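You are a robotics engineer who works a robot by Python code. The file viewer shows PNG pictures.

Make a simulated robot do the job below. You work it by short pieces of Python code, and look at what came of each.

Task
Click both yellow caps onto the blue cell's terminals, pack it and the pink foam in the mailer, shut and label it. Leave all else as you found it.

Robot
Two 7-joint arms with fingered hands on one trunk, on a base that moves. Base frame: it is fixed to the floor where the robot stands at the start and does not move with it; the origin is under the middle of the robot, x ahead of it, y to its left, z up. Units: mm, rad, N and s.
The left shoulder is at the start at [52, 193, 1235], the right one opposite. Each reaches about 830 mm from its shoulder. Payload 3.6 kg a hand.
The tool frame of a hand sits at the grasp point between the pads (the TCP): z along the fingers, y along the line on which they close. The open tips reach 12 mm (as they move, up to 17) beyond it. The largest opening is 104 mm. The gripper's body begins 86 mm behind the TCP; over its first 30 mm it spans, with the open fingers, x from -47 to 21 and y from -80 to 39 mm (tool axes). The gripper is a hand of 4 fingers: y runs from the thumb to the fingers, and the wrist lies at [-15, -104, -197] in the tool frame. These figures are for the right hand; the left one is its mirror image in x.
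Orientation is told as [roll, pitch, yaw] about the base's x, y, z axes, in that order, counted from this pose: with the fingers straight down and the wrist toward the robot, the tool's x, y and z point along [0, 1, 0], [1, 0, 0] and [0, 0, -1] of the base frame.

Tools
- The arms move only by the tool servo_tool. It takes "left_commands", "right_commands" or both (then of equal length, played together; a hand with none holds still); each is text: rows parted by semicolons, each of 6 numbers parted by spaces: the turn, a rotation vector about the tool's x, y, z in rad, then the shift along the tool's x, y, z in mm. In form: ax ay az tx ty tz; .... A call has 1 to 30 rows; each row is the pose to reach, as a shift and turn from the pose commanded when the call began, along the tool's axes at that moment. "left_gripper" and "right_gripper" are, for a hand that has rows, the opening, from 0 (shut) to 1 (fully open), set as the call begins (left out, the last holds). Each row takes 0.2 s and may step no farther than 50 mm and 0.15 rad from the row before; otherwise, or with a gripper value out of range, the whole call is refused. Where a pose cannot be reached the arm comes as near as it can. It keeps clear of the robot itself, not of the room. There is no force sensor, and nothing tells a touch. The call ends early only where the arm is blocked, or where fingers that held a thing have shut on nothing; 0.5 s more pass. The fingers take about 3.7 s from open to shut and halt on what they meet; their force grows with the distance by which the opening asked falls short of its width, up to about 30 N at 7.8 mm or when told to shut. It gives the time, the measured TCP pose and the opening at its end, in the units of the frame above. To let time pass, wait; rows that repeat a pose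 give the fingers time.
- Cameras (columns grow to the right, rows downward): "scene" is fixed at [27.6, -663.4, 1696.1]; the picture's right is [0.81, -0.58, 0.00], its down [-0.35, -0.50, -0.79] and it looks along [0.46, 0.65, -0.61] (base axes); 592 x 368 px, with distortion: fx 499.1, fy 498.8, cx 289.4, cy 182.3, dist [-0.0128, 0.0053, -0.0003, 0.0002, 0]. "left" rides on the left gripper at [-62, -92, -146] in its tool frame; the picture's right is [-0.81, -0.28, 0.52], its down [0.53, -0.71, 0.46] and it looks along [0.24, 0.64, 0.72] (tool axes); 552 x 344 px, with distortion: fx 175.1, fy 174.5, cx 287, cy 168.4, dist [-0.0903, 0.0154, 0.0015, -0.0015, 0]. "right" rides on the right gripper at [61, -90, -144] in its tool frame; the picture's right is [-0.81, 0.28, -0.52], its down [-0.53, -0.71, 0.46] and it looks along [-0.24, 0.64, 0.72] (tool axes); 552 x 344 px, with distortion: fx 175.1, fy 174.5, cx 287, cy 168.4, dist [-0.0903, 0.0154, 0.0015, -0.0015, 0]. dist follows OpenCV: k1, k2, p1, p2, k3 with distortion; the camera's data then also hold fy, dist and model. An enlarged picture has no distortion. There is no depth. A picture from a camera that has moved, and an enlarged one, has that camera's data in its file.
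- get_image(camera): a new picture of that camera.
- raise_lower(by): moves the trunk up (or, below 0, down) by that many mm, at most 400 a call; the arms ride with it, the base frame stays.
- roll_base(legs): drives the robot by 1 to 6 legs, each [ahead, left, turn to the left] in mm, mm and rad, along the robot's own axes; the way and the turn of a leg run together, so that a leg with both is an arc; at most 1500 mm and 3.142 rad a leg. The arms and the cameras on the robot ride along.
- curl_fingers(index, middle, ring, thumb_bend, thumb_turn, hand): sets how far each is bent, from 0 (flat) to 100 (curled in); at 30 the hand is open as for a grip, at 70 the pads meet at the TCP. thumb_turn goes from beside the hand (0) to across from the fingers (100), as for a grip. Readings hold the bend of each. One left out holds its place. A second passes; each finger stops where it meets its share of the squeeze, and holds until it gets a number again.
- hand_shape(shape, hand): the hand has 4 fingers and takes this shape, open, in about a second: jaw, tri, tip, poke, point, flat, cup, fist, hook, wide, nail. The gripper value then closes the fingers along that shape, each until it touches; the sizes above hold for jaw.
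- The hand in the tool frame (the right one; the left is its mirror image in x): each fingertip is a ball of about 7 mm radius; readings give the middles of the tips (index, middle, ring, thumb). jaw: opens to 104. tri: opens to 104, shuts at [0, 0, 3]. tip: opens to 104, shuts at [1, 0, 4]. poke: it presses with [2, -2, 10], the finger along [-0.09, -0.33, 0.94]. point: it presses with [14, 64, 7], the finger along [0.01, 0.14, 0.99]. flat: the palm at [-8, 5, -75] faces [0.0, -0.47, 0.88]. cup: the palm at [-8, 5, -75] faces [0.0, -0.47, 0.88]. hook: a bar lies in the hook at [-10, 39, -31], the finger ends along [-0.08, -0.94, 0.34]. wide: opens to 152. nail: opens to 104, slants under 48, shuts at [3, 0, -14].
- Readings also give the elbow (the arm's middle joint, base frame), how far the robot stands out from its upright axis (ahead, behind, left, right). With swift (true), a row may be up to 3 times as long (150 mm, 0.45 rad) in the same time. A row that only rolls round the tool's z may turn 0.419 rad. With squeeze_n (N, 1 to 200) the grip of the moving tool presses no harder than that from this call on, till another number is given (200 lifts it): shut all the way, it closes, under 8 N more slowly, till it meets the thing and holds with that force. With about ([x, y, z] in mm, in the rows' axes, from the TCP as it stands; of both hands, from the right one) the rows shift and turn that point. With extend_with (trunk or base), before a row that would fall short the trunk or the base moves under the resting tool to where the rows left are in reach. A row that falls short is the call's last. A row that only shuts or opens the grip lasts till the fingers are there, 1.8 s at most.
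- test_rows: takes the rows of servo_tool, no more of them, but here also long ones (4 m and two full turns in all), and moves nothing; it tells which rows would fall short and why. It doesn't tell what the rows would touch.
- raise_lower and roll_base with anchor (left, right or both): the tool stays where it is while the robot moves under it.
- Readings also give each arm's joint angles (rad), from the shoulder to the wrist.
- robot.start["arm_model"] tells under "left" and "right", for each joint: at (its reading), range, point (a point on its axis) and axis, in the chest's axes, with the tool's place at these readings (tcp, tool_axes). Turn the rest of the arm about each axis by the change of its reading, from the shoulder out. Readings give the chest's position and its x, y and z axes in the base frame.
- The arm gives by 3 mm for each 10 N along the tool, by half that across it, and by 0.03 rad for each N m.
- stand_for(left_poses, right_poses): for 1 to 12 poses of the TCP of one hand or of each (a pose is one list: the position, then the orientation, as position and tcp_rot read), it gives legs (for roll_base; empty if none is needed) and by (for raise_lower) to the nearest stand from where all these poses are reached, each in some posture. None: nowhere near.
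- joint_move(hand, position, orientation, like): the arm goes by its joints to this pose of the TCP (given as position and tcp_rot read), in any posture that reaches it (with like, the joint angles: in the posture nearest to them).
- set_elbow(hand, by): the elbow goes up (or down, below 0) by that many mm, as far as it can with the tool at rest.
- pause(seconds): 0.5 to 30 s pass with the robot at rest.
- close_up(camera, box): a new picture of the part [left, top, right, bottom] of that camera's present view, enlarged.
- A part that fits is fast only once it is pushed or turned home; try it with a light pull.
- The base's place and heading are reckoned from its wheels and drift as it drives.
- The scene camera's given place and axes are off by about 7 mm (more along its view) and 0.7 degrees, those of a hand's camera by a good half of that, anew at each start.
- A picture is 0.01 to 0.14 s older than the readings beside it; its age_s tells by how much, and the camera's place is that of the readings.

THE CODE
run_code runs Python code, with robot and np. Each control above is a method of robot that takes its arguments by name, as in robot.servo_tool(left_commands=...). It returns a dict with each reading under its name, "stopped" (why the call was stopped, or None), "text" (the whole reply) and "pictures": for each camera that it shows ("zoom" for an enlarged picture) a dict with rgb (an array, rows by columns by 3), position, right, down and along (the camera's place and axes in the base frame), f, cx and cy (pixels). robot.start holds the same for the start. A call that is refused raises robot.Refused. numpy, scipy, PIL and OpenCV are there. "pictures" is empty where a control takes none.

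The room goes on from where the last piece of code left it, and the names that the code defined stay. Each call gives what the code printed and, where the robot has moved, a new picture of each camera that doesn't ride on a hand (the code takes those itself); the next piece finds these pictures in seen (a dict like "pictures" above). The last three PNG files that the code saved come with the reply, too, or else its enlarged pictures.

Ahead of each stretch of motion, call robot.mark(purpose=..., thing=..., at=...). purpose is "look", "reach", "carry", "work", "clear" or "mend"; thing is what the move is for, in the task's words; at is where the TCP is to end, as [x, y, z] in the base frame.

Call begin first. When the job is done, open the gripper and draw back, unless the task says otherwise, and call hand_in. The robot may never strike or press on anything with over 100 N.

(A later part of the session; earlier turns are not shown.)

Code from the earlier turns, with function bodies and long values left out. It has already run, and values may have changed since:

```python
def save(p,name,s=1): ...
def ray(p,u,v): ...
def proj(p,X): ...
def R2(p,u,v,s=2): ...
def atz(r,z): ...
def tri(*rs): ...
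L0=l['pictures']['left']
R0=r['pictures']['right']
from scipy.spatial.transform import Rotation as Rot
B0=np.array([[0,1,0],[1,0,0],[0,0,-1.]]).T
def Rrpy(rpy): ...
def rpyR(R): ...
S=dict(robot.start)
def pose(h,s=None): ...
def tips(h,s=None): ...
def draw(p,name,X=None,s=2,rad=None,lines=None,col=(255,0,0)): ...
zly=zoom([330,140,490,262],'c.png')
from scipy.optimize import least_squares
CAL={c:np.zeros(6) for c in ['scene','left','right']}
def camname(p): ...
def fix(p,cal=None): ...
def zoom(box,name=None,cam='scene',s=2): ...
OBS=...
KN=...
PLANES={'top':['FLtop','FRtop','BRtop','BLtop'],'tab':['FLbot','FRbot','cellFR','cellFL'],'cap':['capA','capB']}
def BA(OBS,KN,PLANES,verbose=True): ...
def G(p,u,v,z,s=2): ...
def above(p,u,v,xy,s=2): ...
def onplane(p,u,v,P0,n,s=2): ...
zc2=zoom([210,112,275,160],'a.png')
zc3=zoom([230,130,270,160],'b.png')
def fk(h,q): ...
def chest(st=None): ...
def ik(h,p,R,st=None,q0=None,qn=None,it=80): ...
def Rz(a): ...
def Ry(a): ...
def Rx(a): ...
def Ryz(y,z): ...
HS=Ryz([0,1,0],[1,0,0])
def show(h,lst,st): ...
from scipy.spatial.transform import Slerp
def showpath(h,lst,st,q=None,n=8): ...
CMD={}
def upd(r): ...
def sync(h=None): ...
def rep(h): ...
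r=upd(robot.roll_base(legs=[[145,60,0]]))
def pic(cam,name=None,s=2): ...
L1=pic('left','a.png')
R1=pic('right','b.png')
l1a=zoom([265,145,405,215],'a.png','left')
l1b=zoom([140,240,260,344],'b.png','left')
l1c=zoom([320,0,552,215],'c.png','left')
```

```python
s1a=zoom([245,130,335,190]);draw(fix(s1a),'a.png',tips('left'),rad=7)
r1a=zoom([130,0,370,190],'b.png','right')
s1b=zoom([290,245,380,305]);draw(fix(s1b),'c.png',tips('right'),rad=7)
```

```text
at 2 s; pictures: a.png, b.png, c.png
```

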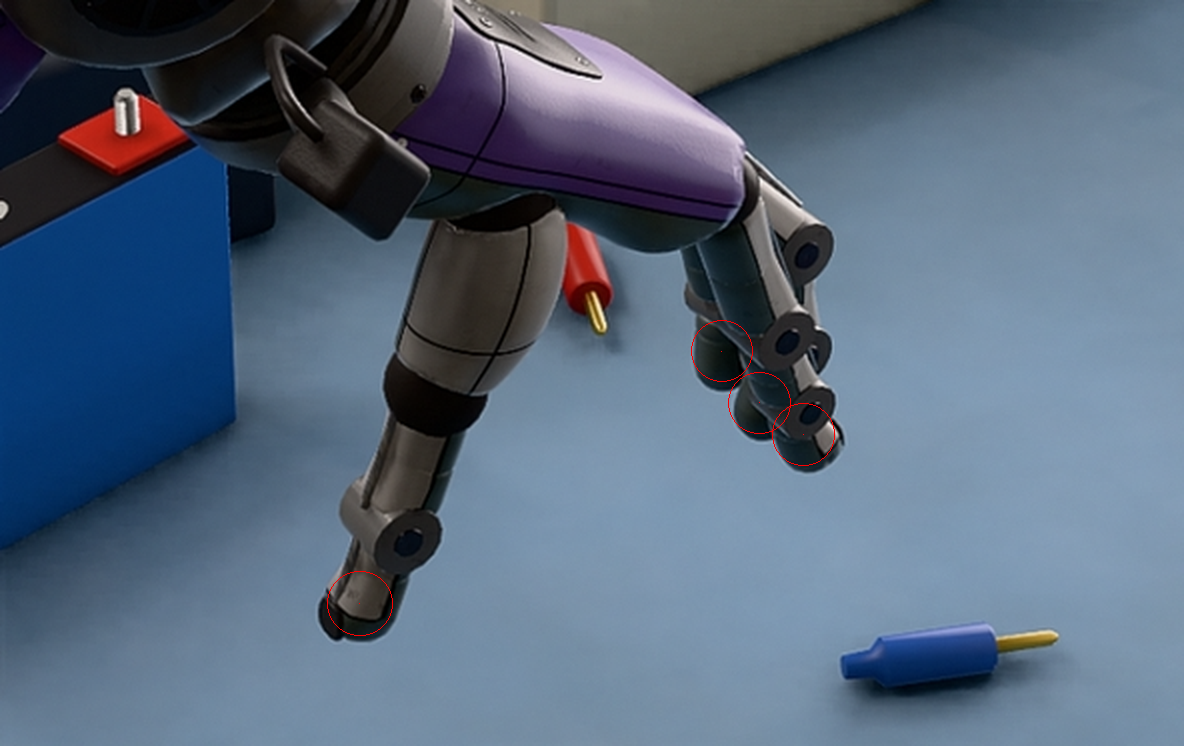

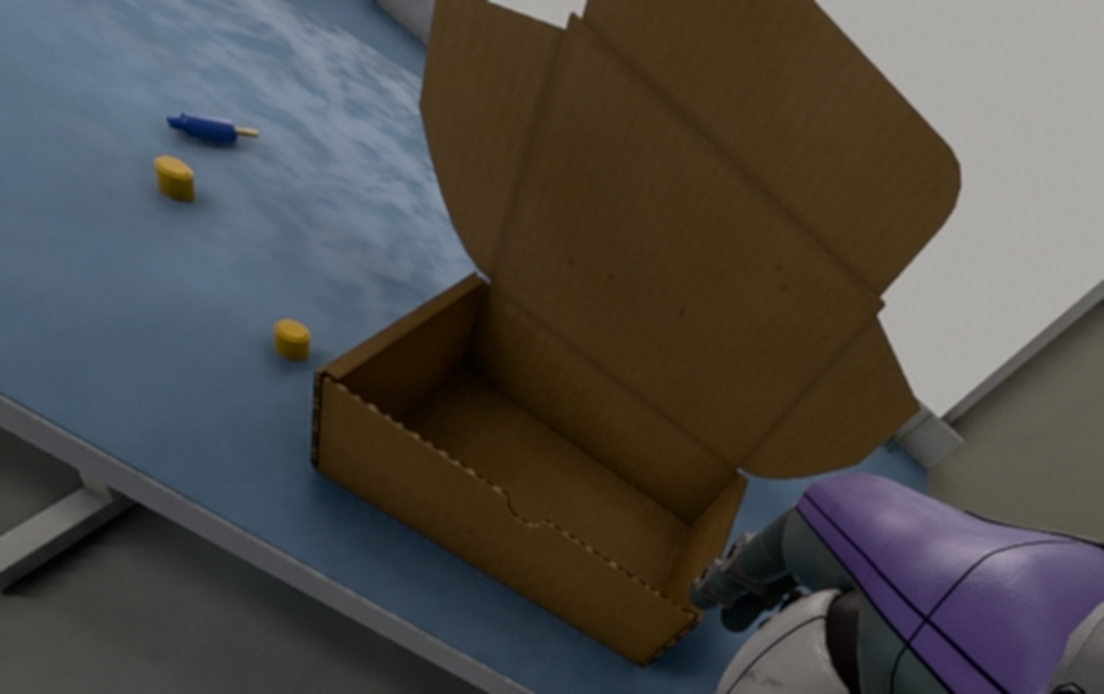

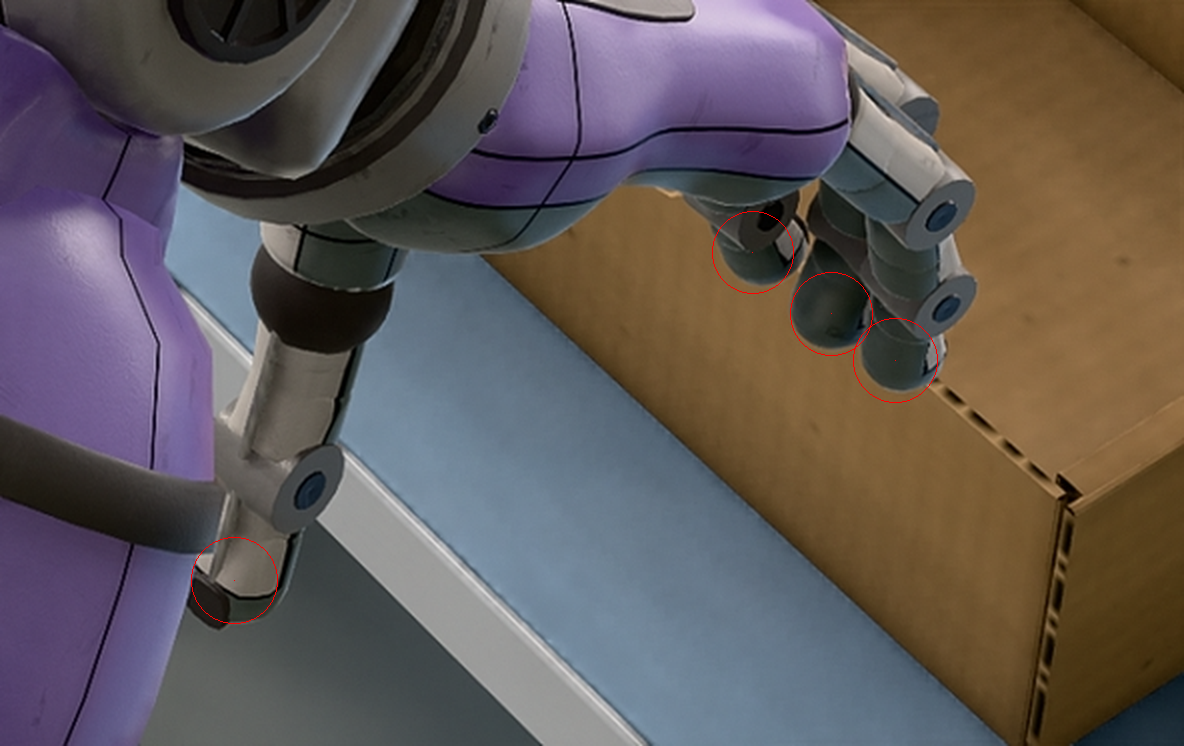

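```python
def BA(OBS,KN,PLANES,verbose=True,showk=None):
    names=[k for k in OBS if len(OBS[k])>1];cams=['scene','left','right']
    X0=[tri(*[R2(fix(p),u,v) for p,u,v in OBS[k]])[0] for k in names]
    def cd(p,u,v):
        q=dict(p);q['right'],q['down'],q['along']=np.eye(3);return R2(q,u,v)[1]
    keys=[];reps=[]
    def key(p):
        k=(camname(p),)+tuple(np.round(p['position'],1))
        if k not in keys: keys.append(k);reps.append(p)
        return keys.index(k)
    oi=np.array([i for i,k in enumerate(names) for _ in OBS[k]]);ok=np.array([key(p) for k in names for p,u,v in OBS[k]]);od=np.array([cd(p,u,v) for k in names for p,u,v in OBS[k]])
    kk=np.array([key(p) for p,u,v,X in KN]);kd=np.array([cd(p,u,v) for p,u,v,X in KN]);kX=np.array([X for p,u,v,X in KN])
    nk=len(keys);ish=np.array([k[0]!='scene' for k in keys]);ci=np.array([cams.index(k[0]) for k in keys])
    A0=np.array([np.stack([p['right'],p['down'],p['along']],1) for p in reps]);U,_,V=np.linalg.svd(A0);A0=U@V;O0=np.array([p['position'] for p in reps])
    nX=len(names)
    def res(x,det=False):
        c=x[:18].reshape(3,6)[ci]+x[18+3*nX:].reshape(nk,6)*ish[:,None]
        A=A0@Rot.from_rotvec(c[:,3:]*1e-3).as_matrix();O=O0+np.einsum('nij,nj->ni',A0,c[:,:3])
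        X=x[18:18+3*nX].reshape(-1,3)
        v=np.einsum('nji,nj->ni',A[ok],X[oi]-O[ok]);n=np.linalg.norm(v,axis=1,keepdims=True);e1=v-od*n
        sg=np.where(ish[ok][:,None],0.25+n*0.001,0.5)
        v=np.einsum('nji,nj->ni',A[kk],kX-O[kk]);e2=v-kd*np.linalg.norm(v,axis=1,keepdims=True)
        r=[(e1/sg).ravel(),(e2/1.4).ravel()]
        for k,l in PLANES.items():
            z=np.array([X[names.index(a)][2] for a in l]);r.append((z-z.mean())/0.6)
        r+=[x[:6]/[5,5,8,9,9,9],x[6:12]/[3,3,5,6,6,6],x[12:18]/[3,3,5,6,6,6],(x[18+3*nX:].reshape(nk,6)/[.8,.8,.8,1.5,1.5,1.5]).ravel()]
        if det: return [(names[i],keys[k][0],round(float(np.linalg.norm(e)),1)) for i,k,e in zip(oi,ok,e1)],X
        return np.concatenate(r)
    x0=np.concatenate([np.concatenate([CAL[c]*[1,1,1,1e3,1e3,1e3] for c in cams]),np.ravel(X0),np.zeros(6*nk)])
    s=least_squares(res,x0,loss='soft_l1',f_scale=2)
    dd,X=res(s.x,True)
    sd=np.sqrt(np.diag(np.linalg.inv(s.jac.T@s.jac)))
    if verbose:
        print([d for d in dd if d[2]>1.2]);print(s.x[:18].reshape(3,6))
        for i,k in enumerate(names):
            if showk is None or k in showk: print(k,X[i].round(1),sd[18+3*i:21+3*i].round(1))
    CAL.update({c:s.x[6*i:6*i+6]*[1,1,1,1e-3,1e-3,1e-3] for i,c in enumerate(cams)})
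    return dict(zip(names,X))
def add(p,**kw):
    for k,(u,v) in kw.items(): OBS.setdefault(k.replace('blue_tip','blue tip'),[]).append((p,u,v))
add(l1a,capA=(975,377),capB=(308,439),blue_tip=(146,223))
add(l1b,cellFR=(796,588),cellBR=(720,79),vent=(450,344),redFR=(481,170),redFL=(422,210),peel=(308,377))
add(l1c,FLbot=(768,659),FLtop=(853,589),BLtop=(486,349),d1=(614,171),d2=(688,97),dustL=(319,186),dustL2=(362,313))
add(zly,dustL=(193,146),dustL2=(185,245))
add(zc3,vent=(344,437),redFR=(636,337),redFL=(519,274))
add(zc2,peel=(415,411))
add(s1a,cellBR=(235,419))
add(r1a,capA=(291,330),capB=(173,166),blue_tip=(258,134),FLbot=(314,467),FLtop=(314,372),BLtop=(475,273),BRtop=(748,478),FRbot=(644,666),d1=(571,261),d2=(611,277),d3=(682,312),d4=(779,268),d6=(825,339),lidR=(885,303),lidL=(573,13),dustL2=(419,103))
tl=tips('left');tr=tips('right')
KN+=[(s1a,809,440,tl[0]),(s1a,761,408,tl[1]),(s1a,723,359,tl[2]),(s1a,362,608,tl[3]),(s1b,760,243,tr[0]),(s1b,832,306,tr[1]),(s1b,902,349,tr[2]),(s1b,243,578,tr[3])]
PLANES['tab'].append('cellBR');PLANES['red']=['redFR','redFL']
P=BA(OBS,KN,PLANES)
print('near stud base',G(l1b,432,610,P['redFR'][2]),'top',above(l1b,378,630,G(l1b,432,610,P['redFR'][2])))
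print('far stud',G(zc3,656,258,P['redFR'][2]),above(zc3,653,186,G(zc3,656,258,P['redFR'][2])))
```

```text
[('FLtop', 'left', 1.9), ('redFR', 'left', 1.5), ('peel', 'left', 1.8)]
[[  2.865   1.114  10.021   8.109   4.907   0.355]
 [  5.883  -4.183  -3.857   2.373  -3.344  -0.382]
 [  1.308   0.327 -11.59   -2.285   4.58    0.186]]
FLbot [626.1  64.8 761.1] [1.  0.9 1.3]
FLtop [624.7  65.7 832.6] [0.9 0.8 1.2]
FRtop [ 629.1 -162.8  831.9] [1.1 0.8 1.2]
FRbot [ 629.  -162.1  761.6] [1.2 0.8 1.3]
BRtop [ 778.5 -160.5  831.4] [1.4 0.8 1.3]
BLtop [775.5  67.4 831.8] [1.3 0.9 1.2]
capA [694.2 128.4 775.7] [1.1 0.9 1.4]
capB [754.2 247.3 775.6] [1.3 1.3 1.5]
d1 [773.8  14.5 880. ] [1.2 0.8 1.2]
d2 [774.  -10.3 888.2] [1.2 0.8 1.2]
d3 [774.3 -56.8 899.4] [1.3 0.8 1.2]
d4 [775.  -89.4 954.1] [1.5 0.8 1.2]
d5 [774.7 -97.6 948.5] [1.6 1.  1.4]
d6 [ 775.5 -135.7  942.3] [1.5 0.8 1.3]
d7 [626.4 -26.  789.3] [1.1 0.8 1.4]
d8 [730.1 -79.5 762.8] [1.3 0.9 1.5]
blue tip [852.  269.9 763.7] [1.9 1.6 1.9]
lidR [ 777.1 -148.3  976.2] [1.5 0.8 1.2]
lidL [773.5  54.6 976.7] [1.3 0.9 1.1]
dustR [ 778.6 -209.5  946.8] [1.7 0.9 1.5]
cellFR [594.4 446.6 761.2] [1.1 1.8 1.4]
cellFL [590.1 470.7 761.3] [1.2 2.1 1.5]
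cellBR [738.6 470.4 761.4] [1.4 2.  1.5]
vent [662.9 467.2 854. ] [1.7 3.3 2.4]
redFR [701.6 461.4 856.2] [2.2 3.9 2.7]
redFL [698.7 484.  856.1] [2.1 3.9 2.7]
peel [674.7 541.4 846.3] [2.  3.8 2.6]
dustL [773.7 117.3 947.9] [1.3 1.  1.1]
dustL2 [773.5 117.2 895.5] [1.3 1.  1.2]
near stud base [612.502 457.361 856.167] top [611.906 457.395 867.161]
far stud [714.701 477.169 856.167] [714.76  477.134 866.758]
at 2 s; pictures: none, as the robot has not moved
```

```python
ZT=761.3
from scipy.interpolate import PchipInterpolator
def plan(h,wps,v=35,w=0.12,n=None,start=None,ease=True):
    """smooth poses through waypoints (p,R); returns list of poses, one per row"""
    st=start or CMD[h]
    ps=[np.array(st[0],float)];Rs=[st[1]]
    for p,R in wps: ps.append(np.array(p,float));Rs.append(Rs[-1] if R is None else R)
    d=[max(np.linalg.norm(ps[i+1]-ps[i])/v,Rot.from_matrix(Rs[i+1]@Rs[i].T).magnitude()/w,1e-3) for i in range(len(ps)-1)]
    s=np.r_[0,np.cumsum(d)];f=PchipInterpolator(s,np.array(ps));g=Slerp(s,Rot.from_matrix(Rs))
    N=n or max(1,int(np.ceil(s[-1]+(1 if ease and s[-1]>1 else 0))))
    while True:
        wt=np.ones(N)
        if ease and N>=3: wt[0]=0.55;wt[-1]=0.45
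        t=np.minimum(np.cumsum(wt)/wt.sum()*s[-1],s[-1])
        out=[(f(a),g(a).as_matrix()) for a in t]
        prev=st;ok=True
        for o in out:
            if np.linalg.norm(o[0]-prev[0])>48 or Rot.from_matrix(o[1]@prev[1].T).magnitude()>0.145: ok=False
            prev=o
        if ok: return out
        N+=1
def rows(h,poses):
    p0,R0_=CMD[h]
    return '; '.join(' '.join('%.5f'%a for a in Rot.from_matrix(R0_.T@R).as_rotvec())+' '+' '.join('%.2f'%a for a in R0_.T@(p-p0)) for p,R in poses)
def test(**kw):
    print(robot.test_rows(**{h+'_commands':rows(h,ps) for h,ps in kw.items()})['text'])
def run(left=None,right=None,lg=None,rg=None,quiet=False,**kw):
    d={h:list(ps) for h,ps in (('left',left),('right',right)) if ps}
    N=max(len(p) for p in d.values())
    for h in d: d[h]+=[d[h][-1]]*(N-len(d[h]))
    for i in range(0,N,30):
        a={h+'_commands':rows(h,ps[i:i+30]) for h,ps in d.items()}
        if i==0:
            if lg is not None:a['left_gripper']=float(lg)
            if rg is not None:a['right_gripper']=float(rg)
        r=upd(robot.servo_tool(**a,**kw))
        for h,ps in d.items(): CMD[h]=ps[i:i+30][-1]
        extra=[k for k in r if k not in robot.start]
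        if extra: print({k:r[k] for k in extra})
        if r['stopped']:
            print(r['text'])
            for h in d: rep(h)
            sync();raise RuntimeError('stopped: '+str(r['stopped']))
    if not quiet:
        for h in d: rep(h)
    return r
def mark(purpose,thing,at): robot.mark(purpose=purpose,thing=thing,at=[round(float(a),1) for a in at])
RC=Rz(-15)@B0
gB=np.r_[P['capB'][:2],774.5]-RC@[2.5,1,0]
mark('reach','yellow cap',gB)
upd(robot.hand_shape(shape='tri',hand='left'));rep('left')
CMD['left']=(np.array([689.0,246.6,885.7]),B0)
run(left=plan('left',[(gB+[-8,0,60],RC),(gB+[0,0,22],RC)]),lg=0.36)
p=pic('left');c=proj(fix(p),P['capB'])[0];print(c)
l2=zoom([c[0]-60,c[1]-50,c[0]+60,c[1]+50],cam='left');draw(fix(l2),'a.png',np.r_[tips('left'),[P['capB']]],rad=7)
s2=zoom([265,160,345,212]);draw(fix(s2),'b.png',np.r_[tips('left'),[P['capB']]],rad=7)
```

```text
left pos [689.5 247.4 886. ] rpy [ 0.1 -0.1  0.1] dev [-0.1  0.   0.3] [0. 0. 0.] gap 102.1 q [0.752, 0.321, -0.267, 1.813, 0.227, -1.463, 0.326] stop None t 2.6
   tips [[-9.1, 58.3, 3.5], [8.6, 59.4, 3.6], [25.0, -7.1, -51.6], [-0.1, -59.8, 2.3]] bend [31.0, 30.0, 93.0, 30.0, 97.0] elb [331.7, 345.7, 967.2]
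{"left joints allow a turn about the tool's z of": [1.047, -1.745]}
left pos [750.4 246.4 796.5] rpy [ -0.1   0.2 -14.9] dev [-2.2  1.3 -0. ] [-0.1  0.2  0.1] gap 37.7 q [0.892, 0.295, -0.332, 1.267, 0.449, -1.047, -0.054] stop None t 4.2
   tips [[-7.7, 24.1, 3.9], [8.9, 24.5, 3.9], [25.2, -7.6, -56.7], [0.7, -26.0, 3.3]] bend [57.0, 57.0, 95.0, 55.0, 100.0] elb [371.0, 336.9, 985.4]
[289.359 209.243]
at 4 s; pictures: scene, a.png, b.png
```

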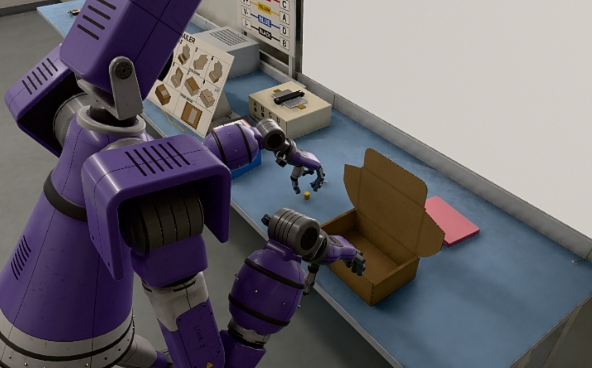

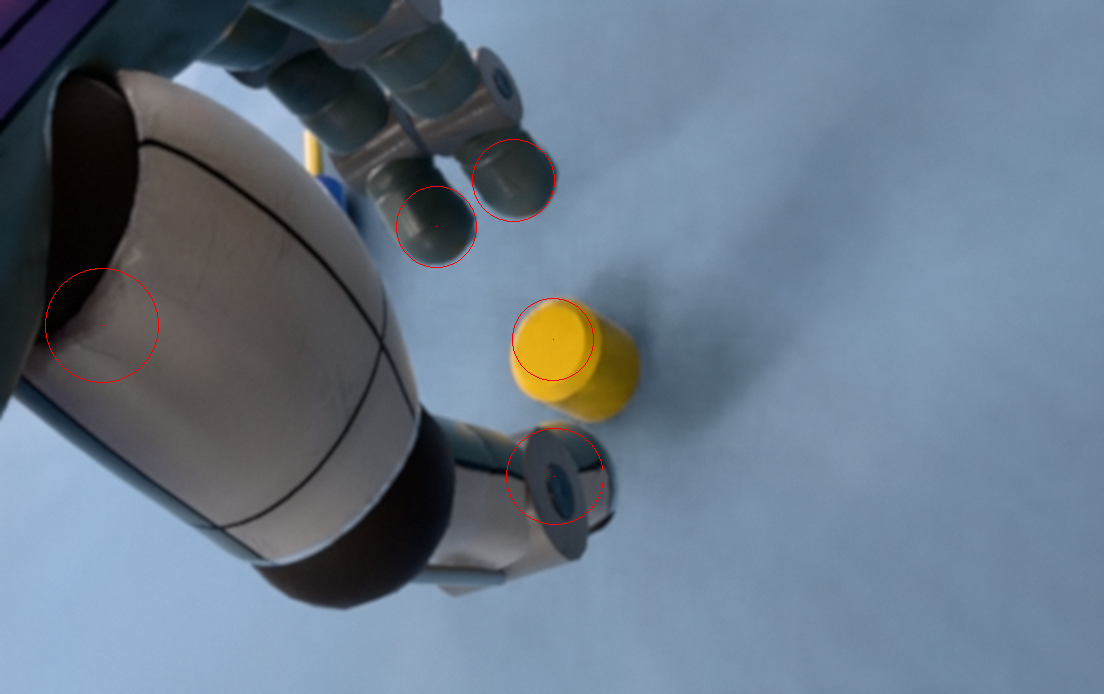

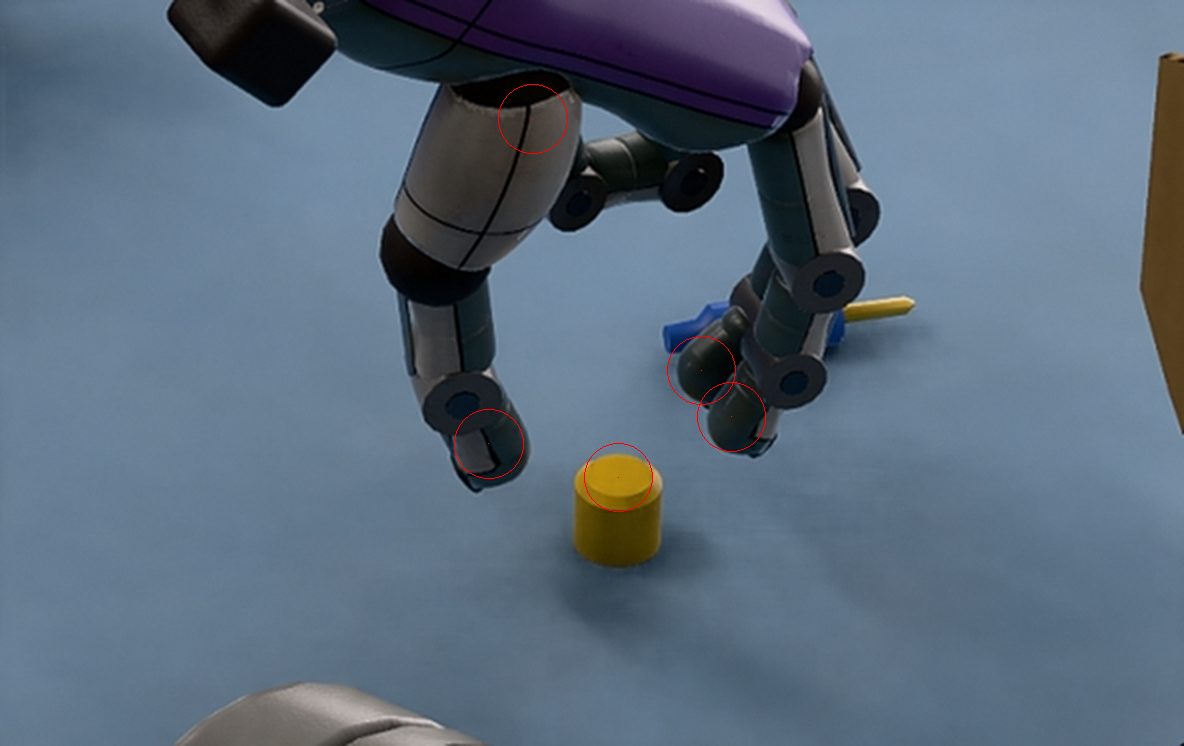

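```python
add(l2,capB=(553,345))
tl=tips('left');KN+=[(l2,514,179,tl[0]),(l2,436,224,tl[1]),(s2,739,420,tl[0]),(s2,709,371,tl[1]),(s2,496,453,tl[3])]
p,R=pose('left');c=G(l2,553,345,776.5);ct=R.T@(c-p);print('cap in tool',ct)
ZT=760.3
tgt=CMD['left'][0]+R@(ct-[0.6,0.5,0]);tgt[2]=775.0
print(tgt)
run(left=plan('left',[(tgt,RC)],v=12),lg=0.3)
run(left=[CMD['left']],lg=0.0,squeeze_n=20)
l3=zoom([235,150,345,240],cam='left');draw(fix(l3),'a.png',tips('left'),rad=7)
s3=zoom([275,172,339,212]);draw(fix(s3),'b.png',tips('left'),rad=7)
```

```text
cap in tool [ 1.776  2.067 19.99 ]
[754.336 245.818 775.   ]
{"left joints allow a turn about the tool's z of": [0.873, -1.745]}
left pos [753.8 246.3 774.5] rpy [ -0.1   0.2 -14.9] dev [-0.5  0.5 -0.5] [-0.1  0.2  0.1] gap 29.5 q [0.899, 0.278, -0.339, 1.18, 0.452, -0.976, -0.084] stop None t 5.2
   tips [[-8.4, 23.5, 4.2], [9.8, 21.9, 4.0], [25.2, -7.6, -56.7], [0.2, -23.0, 2.3]] bend [58.0, 58.0, 95.0, 59.0, 100.0] elb [367.0, 330.0, 987.8]
{"left joints allow a turn about the tool's z of": [0.873, -1.745]}
left pos [753.8 246.4 775. ] rpy [  0.    0.2 -14.9] dev [-0.5  0.6  0. ] [0.  0.2 0.1] gap 9.6 q [0.899, 0.278, -0.337, 1.182, 0.452, -0.976, -0.082] stop None t 7.0
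   tips [[-7.8, 10.6, 3.6], [9.6, 12.3, 4.7], [24.9, -6.6, -59.9], [0.0, -13.1, 2.5]] bend [67.0, 67.0, 98.0, 66.0, 100.0] elb [367.0, 330.0, 987.8]
at 7 s; pictures: scene, a.png, b.png
```

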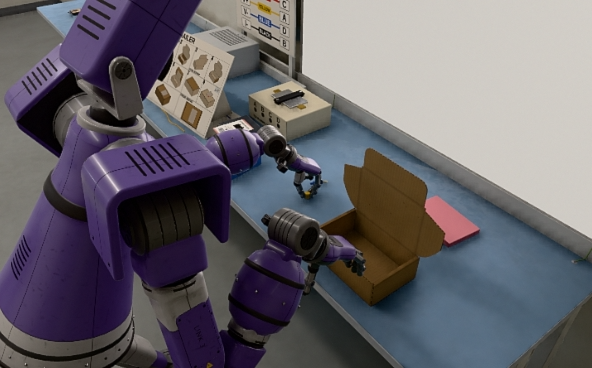

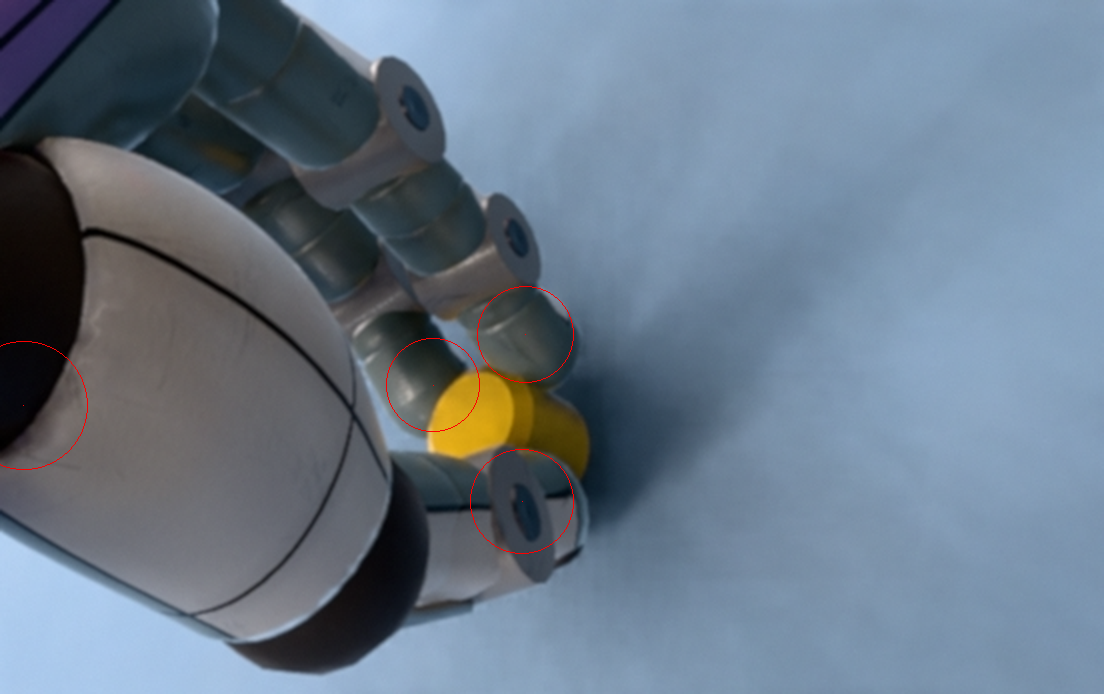

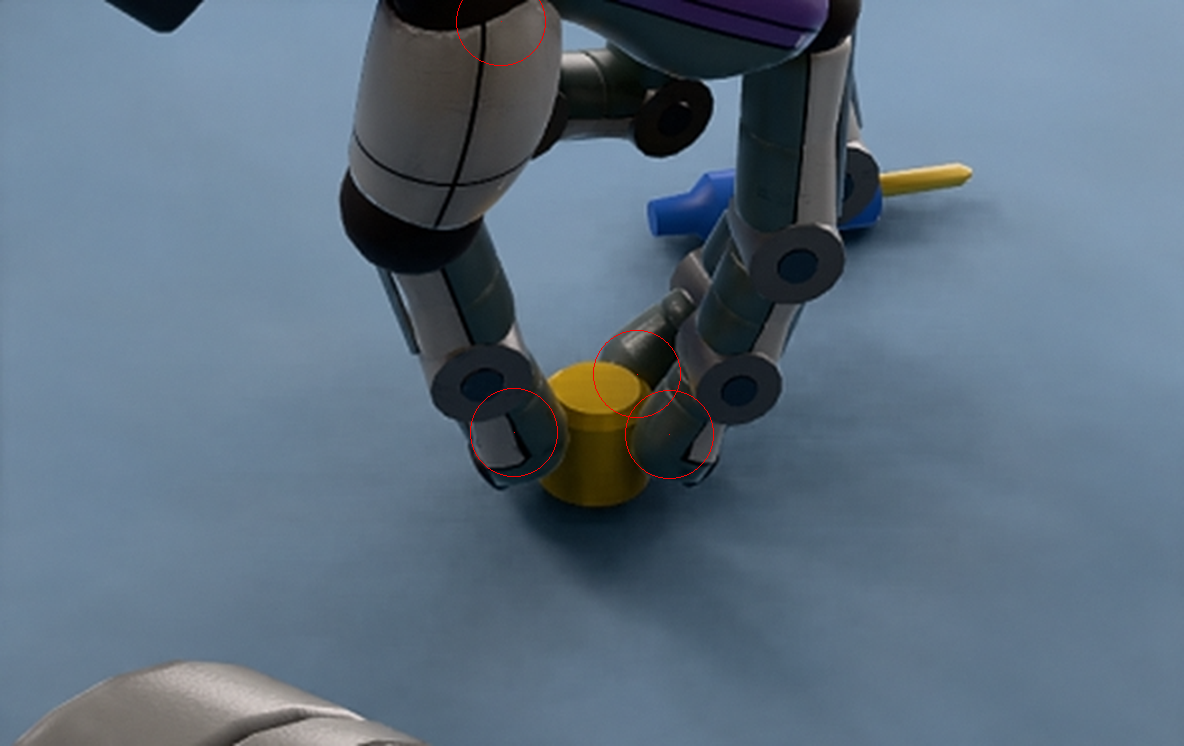

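```python
stF=np.array([715.3,478.2,866.0]);stN=np.array([612.5,461.0,866.0])
mark('carry','yellow cap',stF+[0,0,4])
p=CMD['left'][0]
run(left=plan('left',[(p+[-2,6,45],RC),([735,370,895],RC),(stF+[0,0,27]-RC@[0.6,0.5,0],RC)]))
l4=zoom([235,150,345,250],cam='left');draw(fix(l4),'a.png',[stF],rad=3)
s4=zoom([225,118,281,153]);draw(fix(s4),'b.png',[stF],rad=3)
L4=pic('left','c.png')
```

```text
{"left joints allow a turn about the tool's z of": [0.873, -2.443]}
left pos [713.2 477.9 893.6] rpy [ -0.1   0.2 -14.9] dev [-1.5  0.2  0.6] [-0.1  0.2  0.1] gap 9.5 q [0.888, 0.7, -0.042, 1.274, 0.911, -1.236, -0.435] stop None t 9.6
   tips [[-9.4, 8.0, 3.0], [8.7, 11.8, 3.6], [25.2, -4.0, -66.3], [1.0, -14.4, 3.1]] bend [70.0, 67.0, 100.0, 65.0, 100.0] elb [336.9, 454.2, 1043.9]
at 10 s; pictures: scene, a.png, b.png, c.png
```

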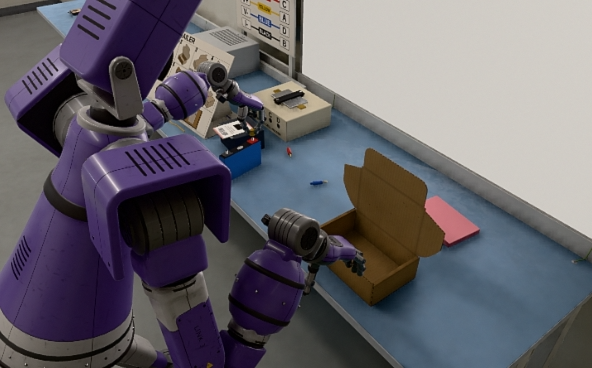

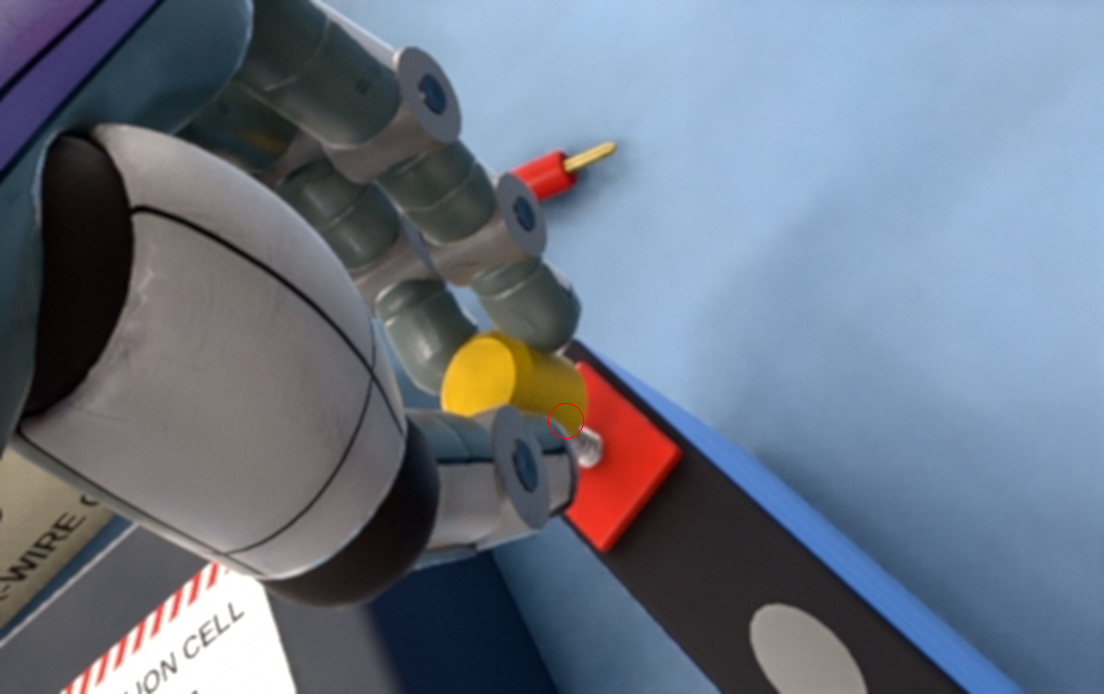

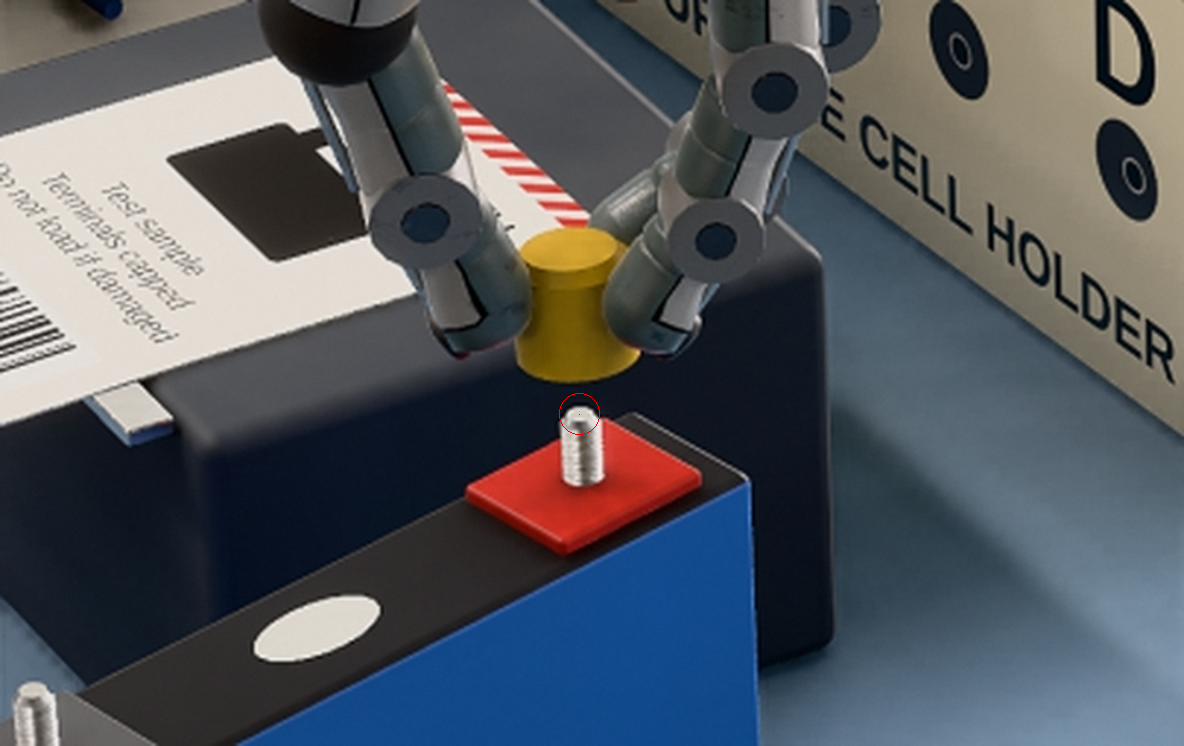

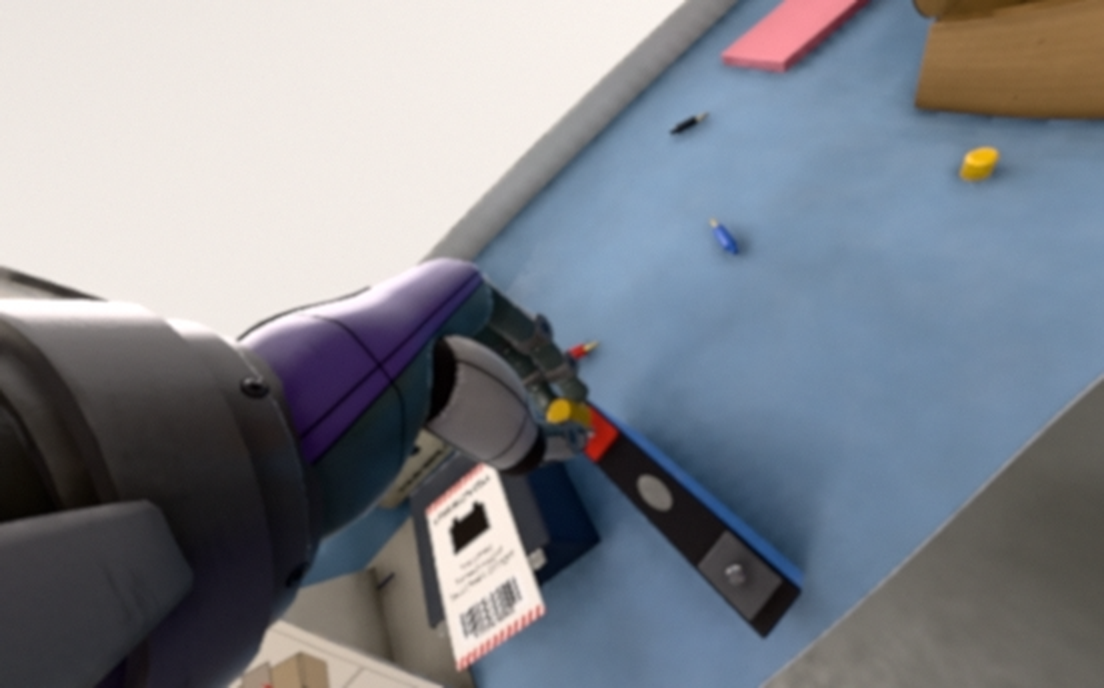

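```python
l4b=zoom([275,190,410,325],'a.png',cam='left')
l4c=zoom([190,220,310,344],'b.png',cam='left')
s4b=zoom([206,112,286,186],'c.png')
```

```text
at 10 s; pictures: a.png, b.png, c.png
```

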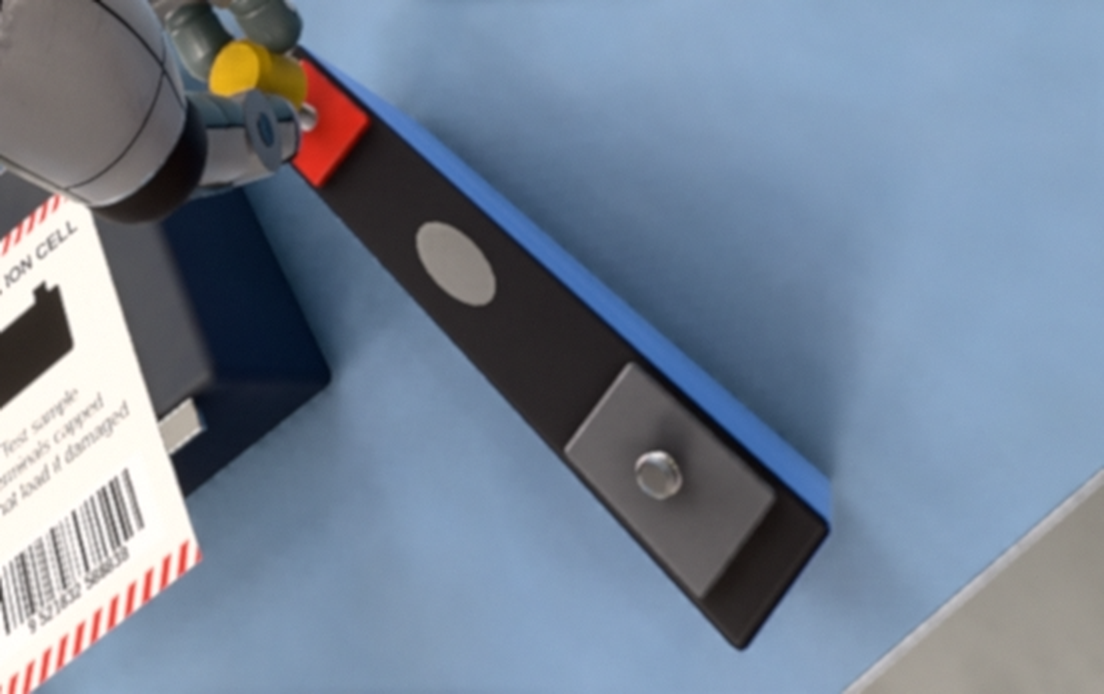

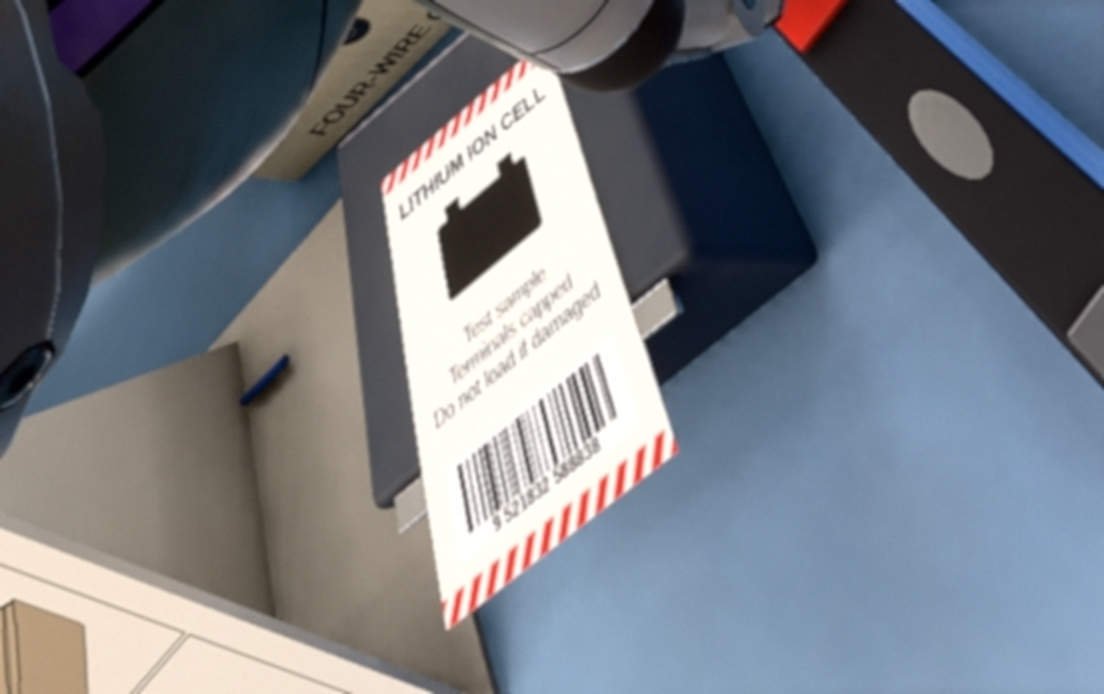

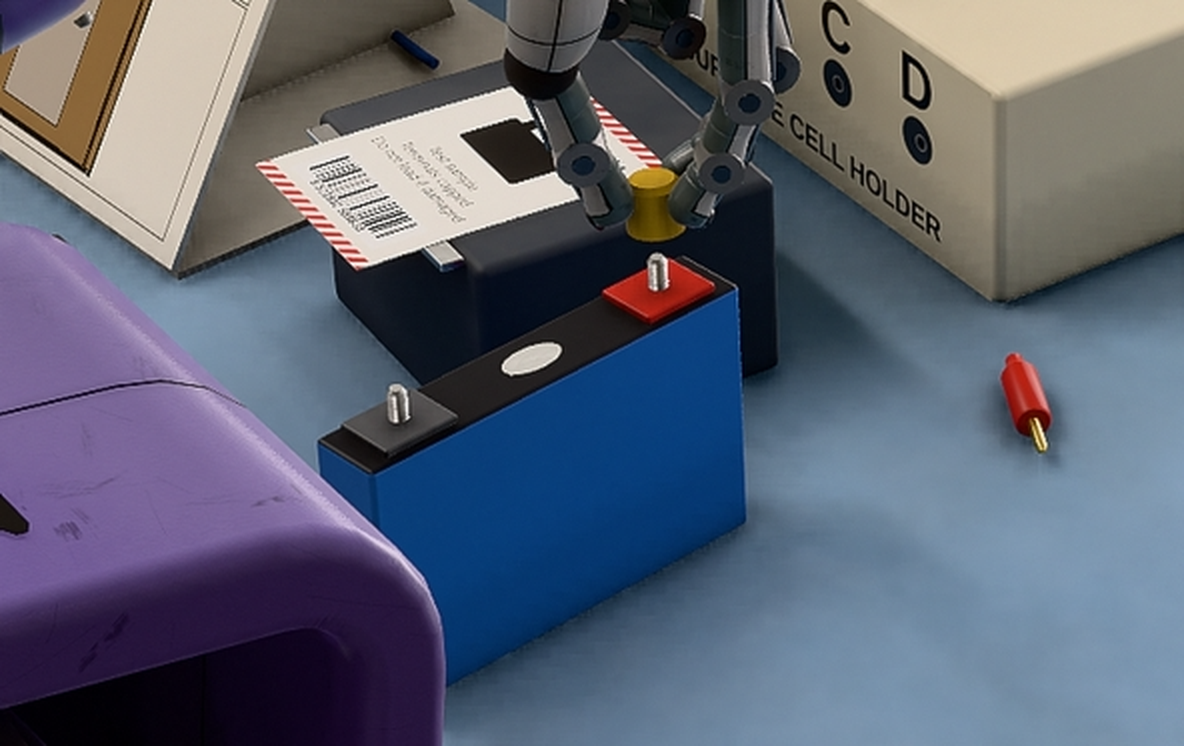

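```python
l4d=zoom([262,188,322,238],'a.png',cam='left')
s4c=zoom([208,114,256,144],'b.png')
l4e=zoom([345,0,455,50],'c.png',cam='left')
```

```text
at 10 s; pictures: a.png, b.png, c.png
```

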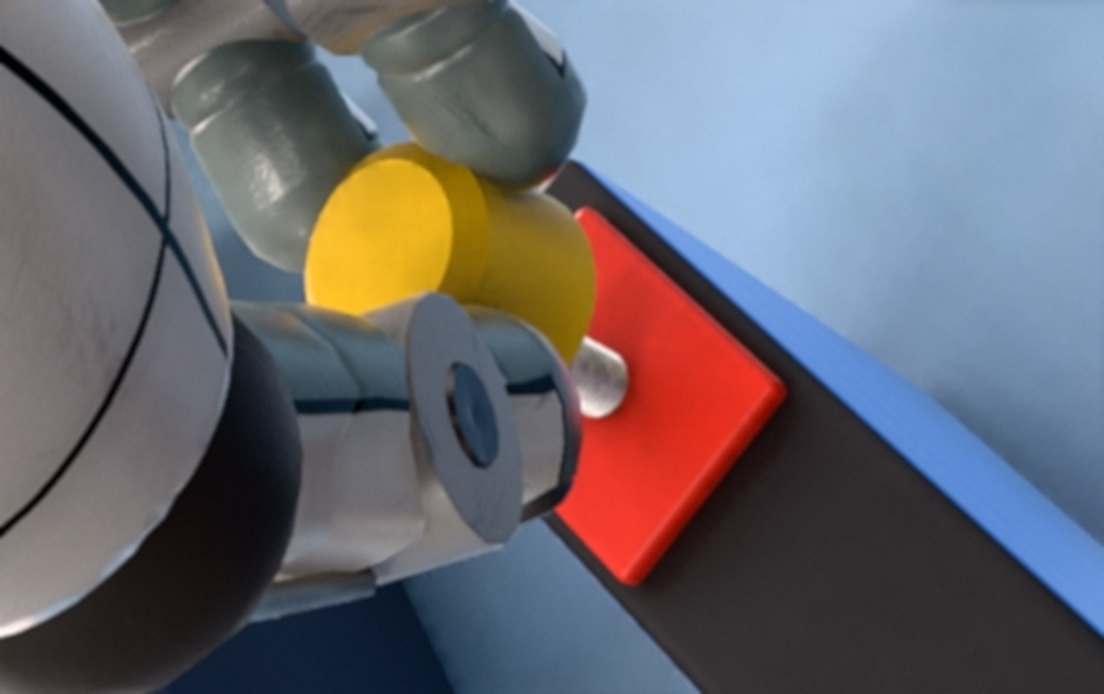

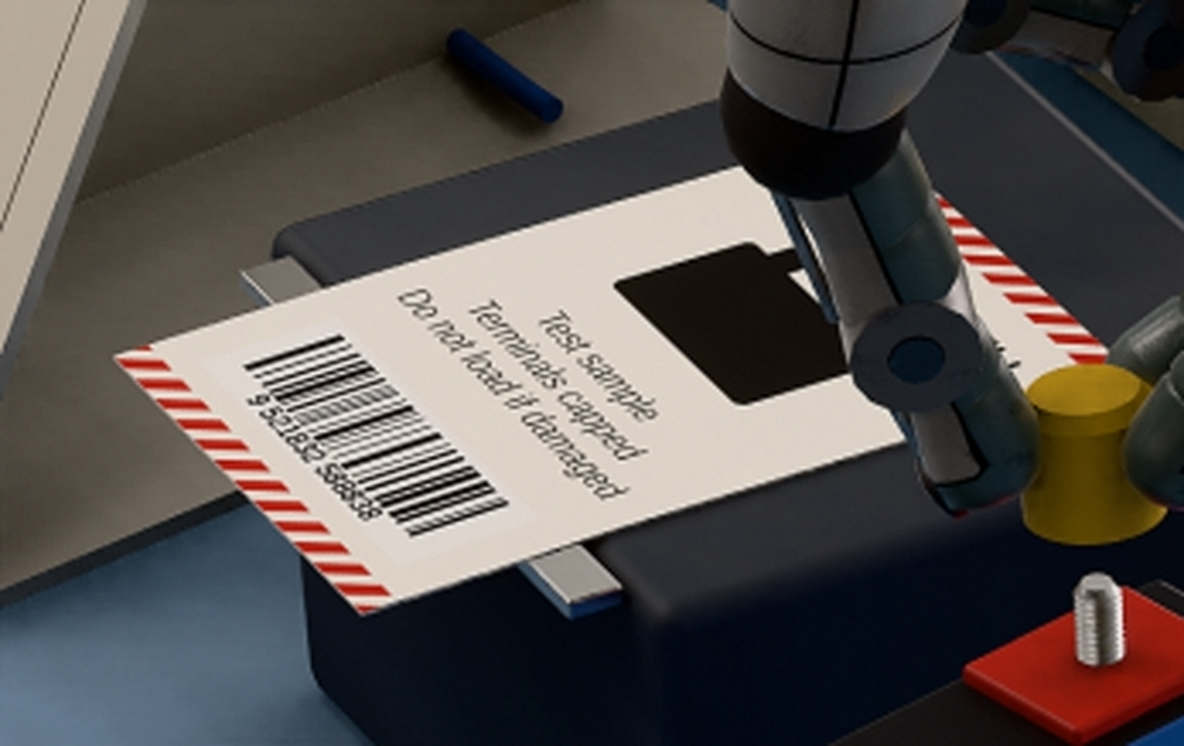

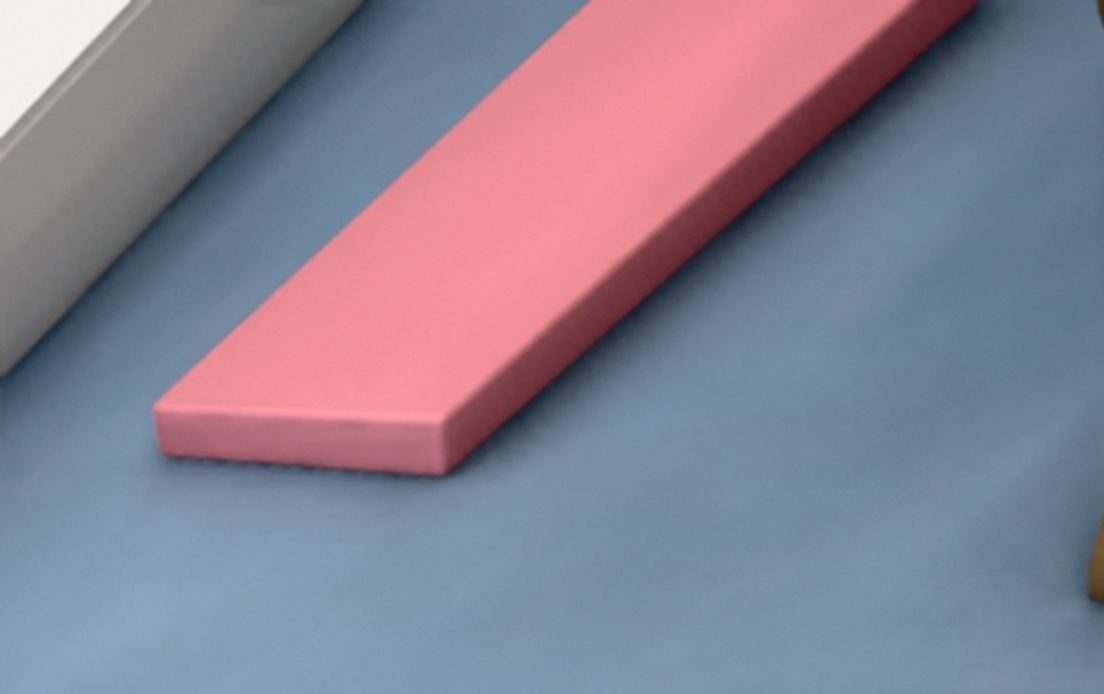

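```python
add(l4d,held=(380,237),stFb=(596,379),redFR=(781,389),redFL=(630,584),redBR=(584,209))
add(l4b,vent=(455,263),stN=(655,475),topFR=(829,528),topFL=(741,650))
add(s4,held=(570,249),stFb=(584,476),redBR=(701,471),stN=(33,690))
add(s4b,topFR=(373,475),topFL=(318,441))
add(l1b,stN=(378,630))
add(l4c,labFR=(679,452),labFL=(447,631),labBL=(381,183),icoL=(451,300),icoR=(542,223),peelL=(400,533))
add(s4c,labFR=(362,616),labFL=(113,355),icoL=(612,283),icoR=(738,406),peelL=(240,272))
add(zc2,labBL=(596,110))
add(l1b,labFR=(284,479))
add(l4e,foamBL=(153,406));add(zly,foamBL=(756,339))
PLANES['red']=['redFR','redFL','redBR','stFb'];PLANES['ctop']=['topFR','topFL','vent']
P=BA(OBS,KN,PLANES,showk=['held','stFb','redFR','redFL','redBR','vent','stN','topFR','topFL','labFR','labFL','labBL','icoL','icoR','peel','peelL','foamBL','capA','capB','cellFR','cellBR','FLtop'])
def circ(c,r,R=np.eye(3)): 
    a=np.linspace(0,2*np.pi,41);return np.array(c)+r*np.stack([np.cos(a),np.sin(a),0*a],1)@R.T
def capl(c): return [circ(c,7.2),circ(c-[0,0,2],9),circ(c-[0,0,17],9)]
ln=capl(P['held'])+[circ(P['stFb'],3),circ(P['stFb']+[0,0,10],3)]
draw(fix(l4d),'a.png',lines=ln);draw(fix(s4),'b.png',lines=ln)
```

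```text
[('FLtop', 'left', 2.1), ('redFR', 'left', 1.7), ('peel', 'left', 2.0)]
[[  4.114   1.342   9.697   8.321   3.642  -0.009]
 [  5.273  -4.957  -3.64   -0.673  -1.492   0.442]
 [  1.299   0.341 -11.367  -1.799   3.723  -0.419]]
FLtop [624.8  66.1 832.3] [0.8 0.7 1. ]
capA [694.1 128.8 775.5] [0.9 0.8 1.2]
capB [753.9 247.8 775.4] [1.  0.9 1.3]
cellFR [594.3 447.8 760.7] [0.9 1.6 1.2]
cellBR [738.5 471.4 761. ] [1.2 1.7 1.3]
vent [664.6 472.3 850.6] [0.9 1.2 1.2]
redFR [704.  467.6 852.6] [1.  1.3 1.2]
redFL [700.3 488.7 853.2] [1.  1.3 1.2]
peel [675.6 544.9 844.4] [1.8 3.5 2.3]
held [714.  477.9 895. ] [1.2 1.3 1.3]
stFb [716.5 481.  853.3] [1.1 1.3 1.2]
redBR [731.1 472.5 853.1] [1.1 1.3 1.2]
stN [613.4 463.1 864.6] [0.9 1.2 1.2]
topFR [595.  447.6 849.9] [0.9 1.2 1.2]
topFL [590.6 472.1 850.1] [0.9 1.2 1.2]
labFR [658.4 570.7 834.6] [1.1 1.7 1.5]
labFL [662.8 645.  836.4] [1.4 2.8 2.2]
labBL [775.4 637.9 837.2] [2.4 3.6 2.8]
icoL [726.3 621.2 837.3] [1.9 3.2 2.6]
icoR [724.7 585.6 836. ] [1.6 2.3 2. ]
peelL [687.6 654.8 836.1] [1.8 3.5 2.6]
foamBL [1060.7   18.   774.2] [1.7 1.2 1.8]
at 10 s; pictures: a.png, b.png
```

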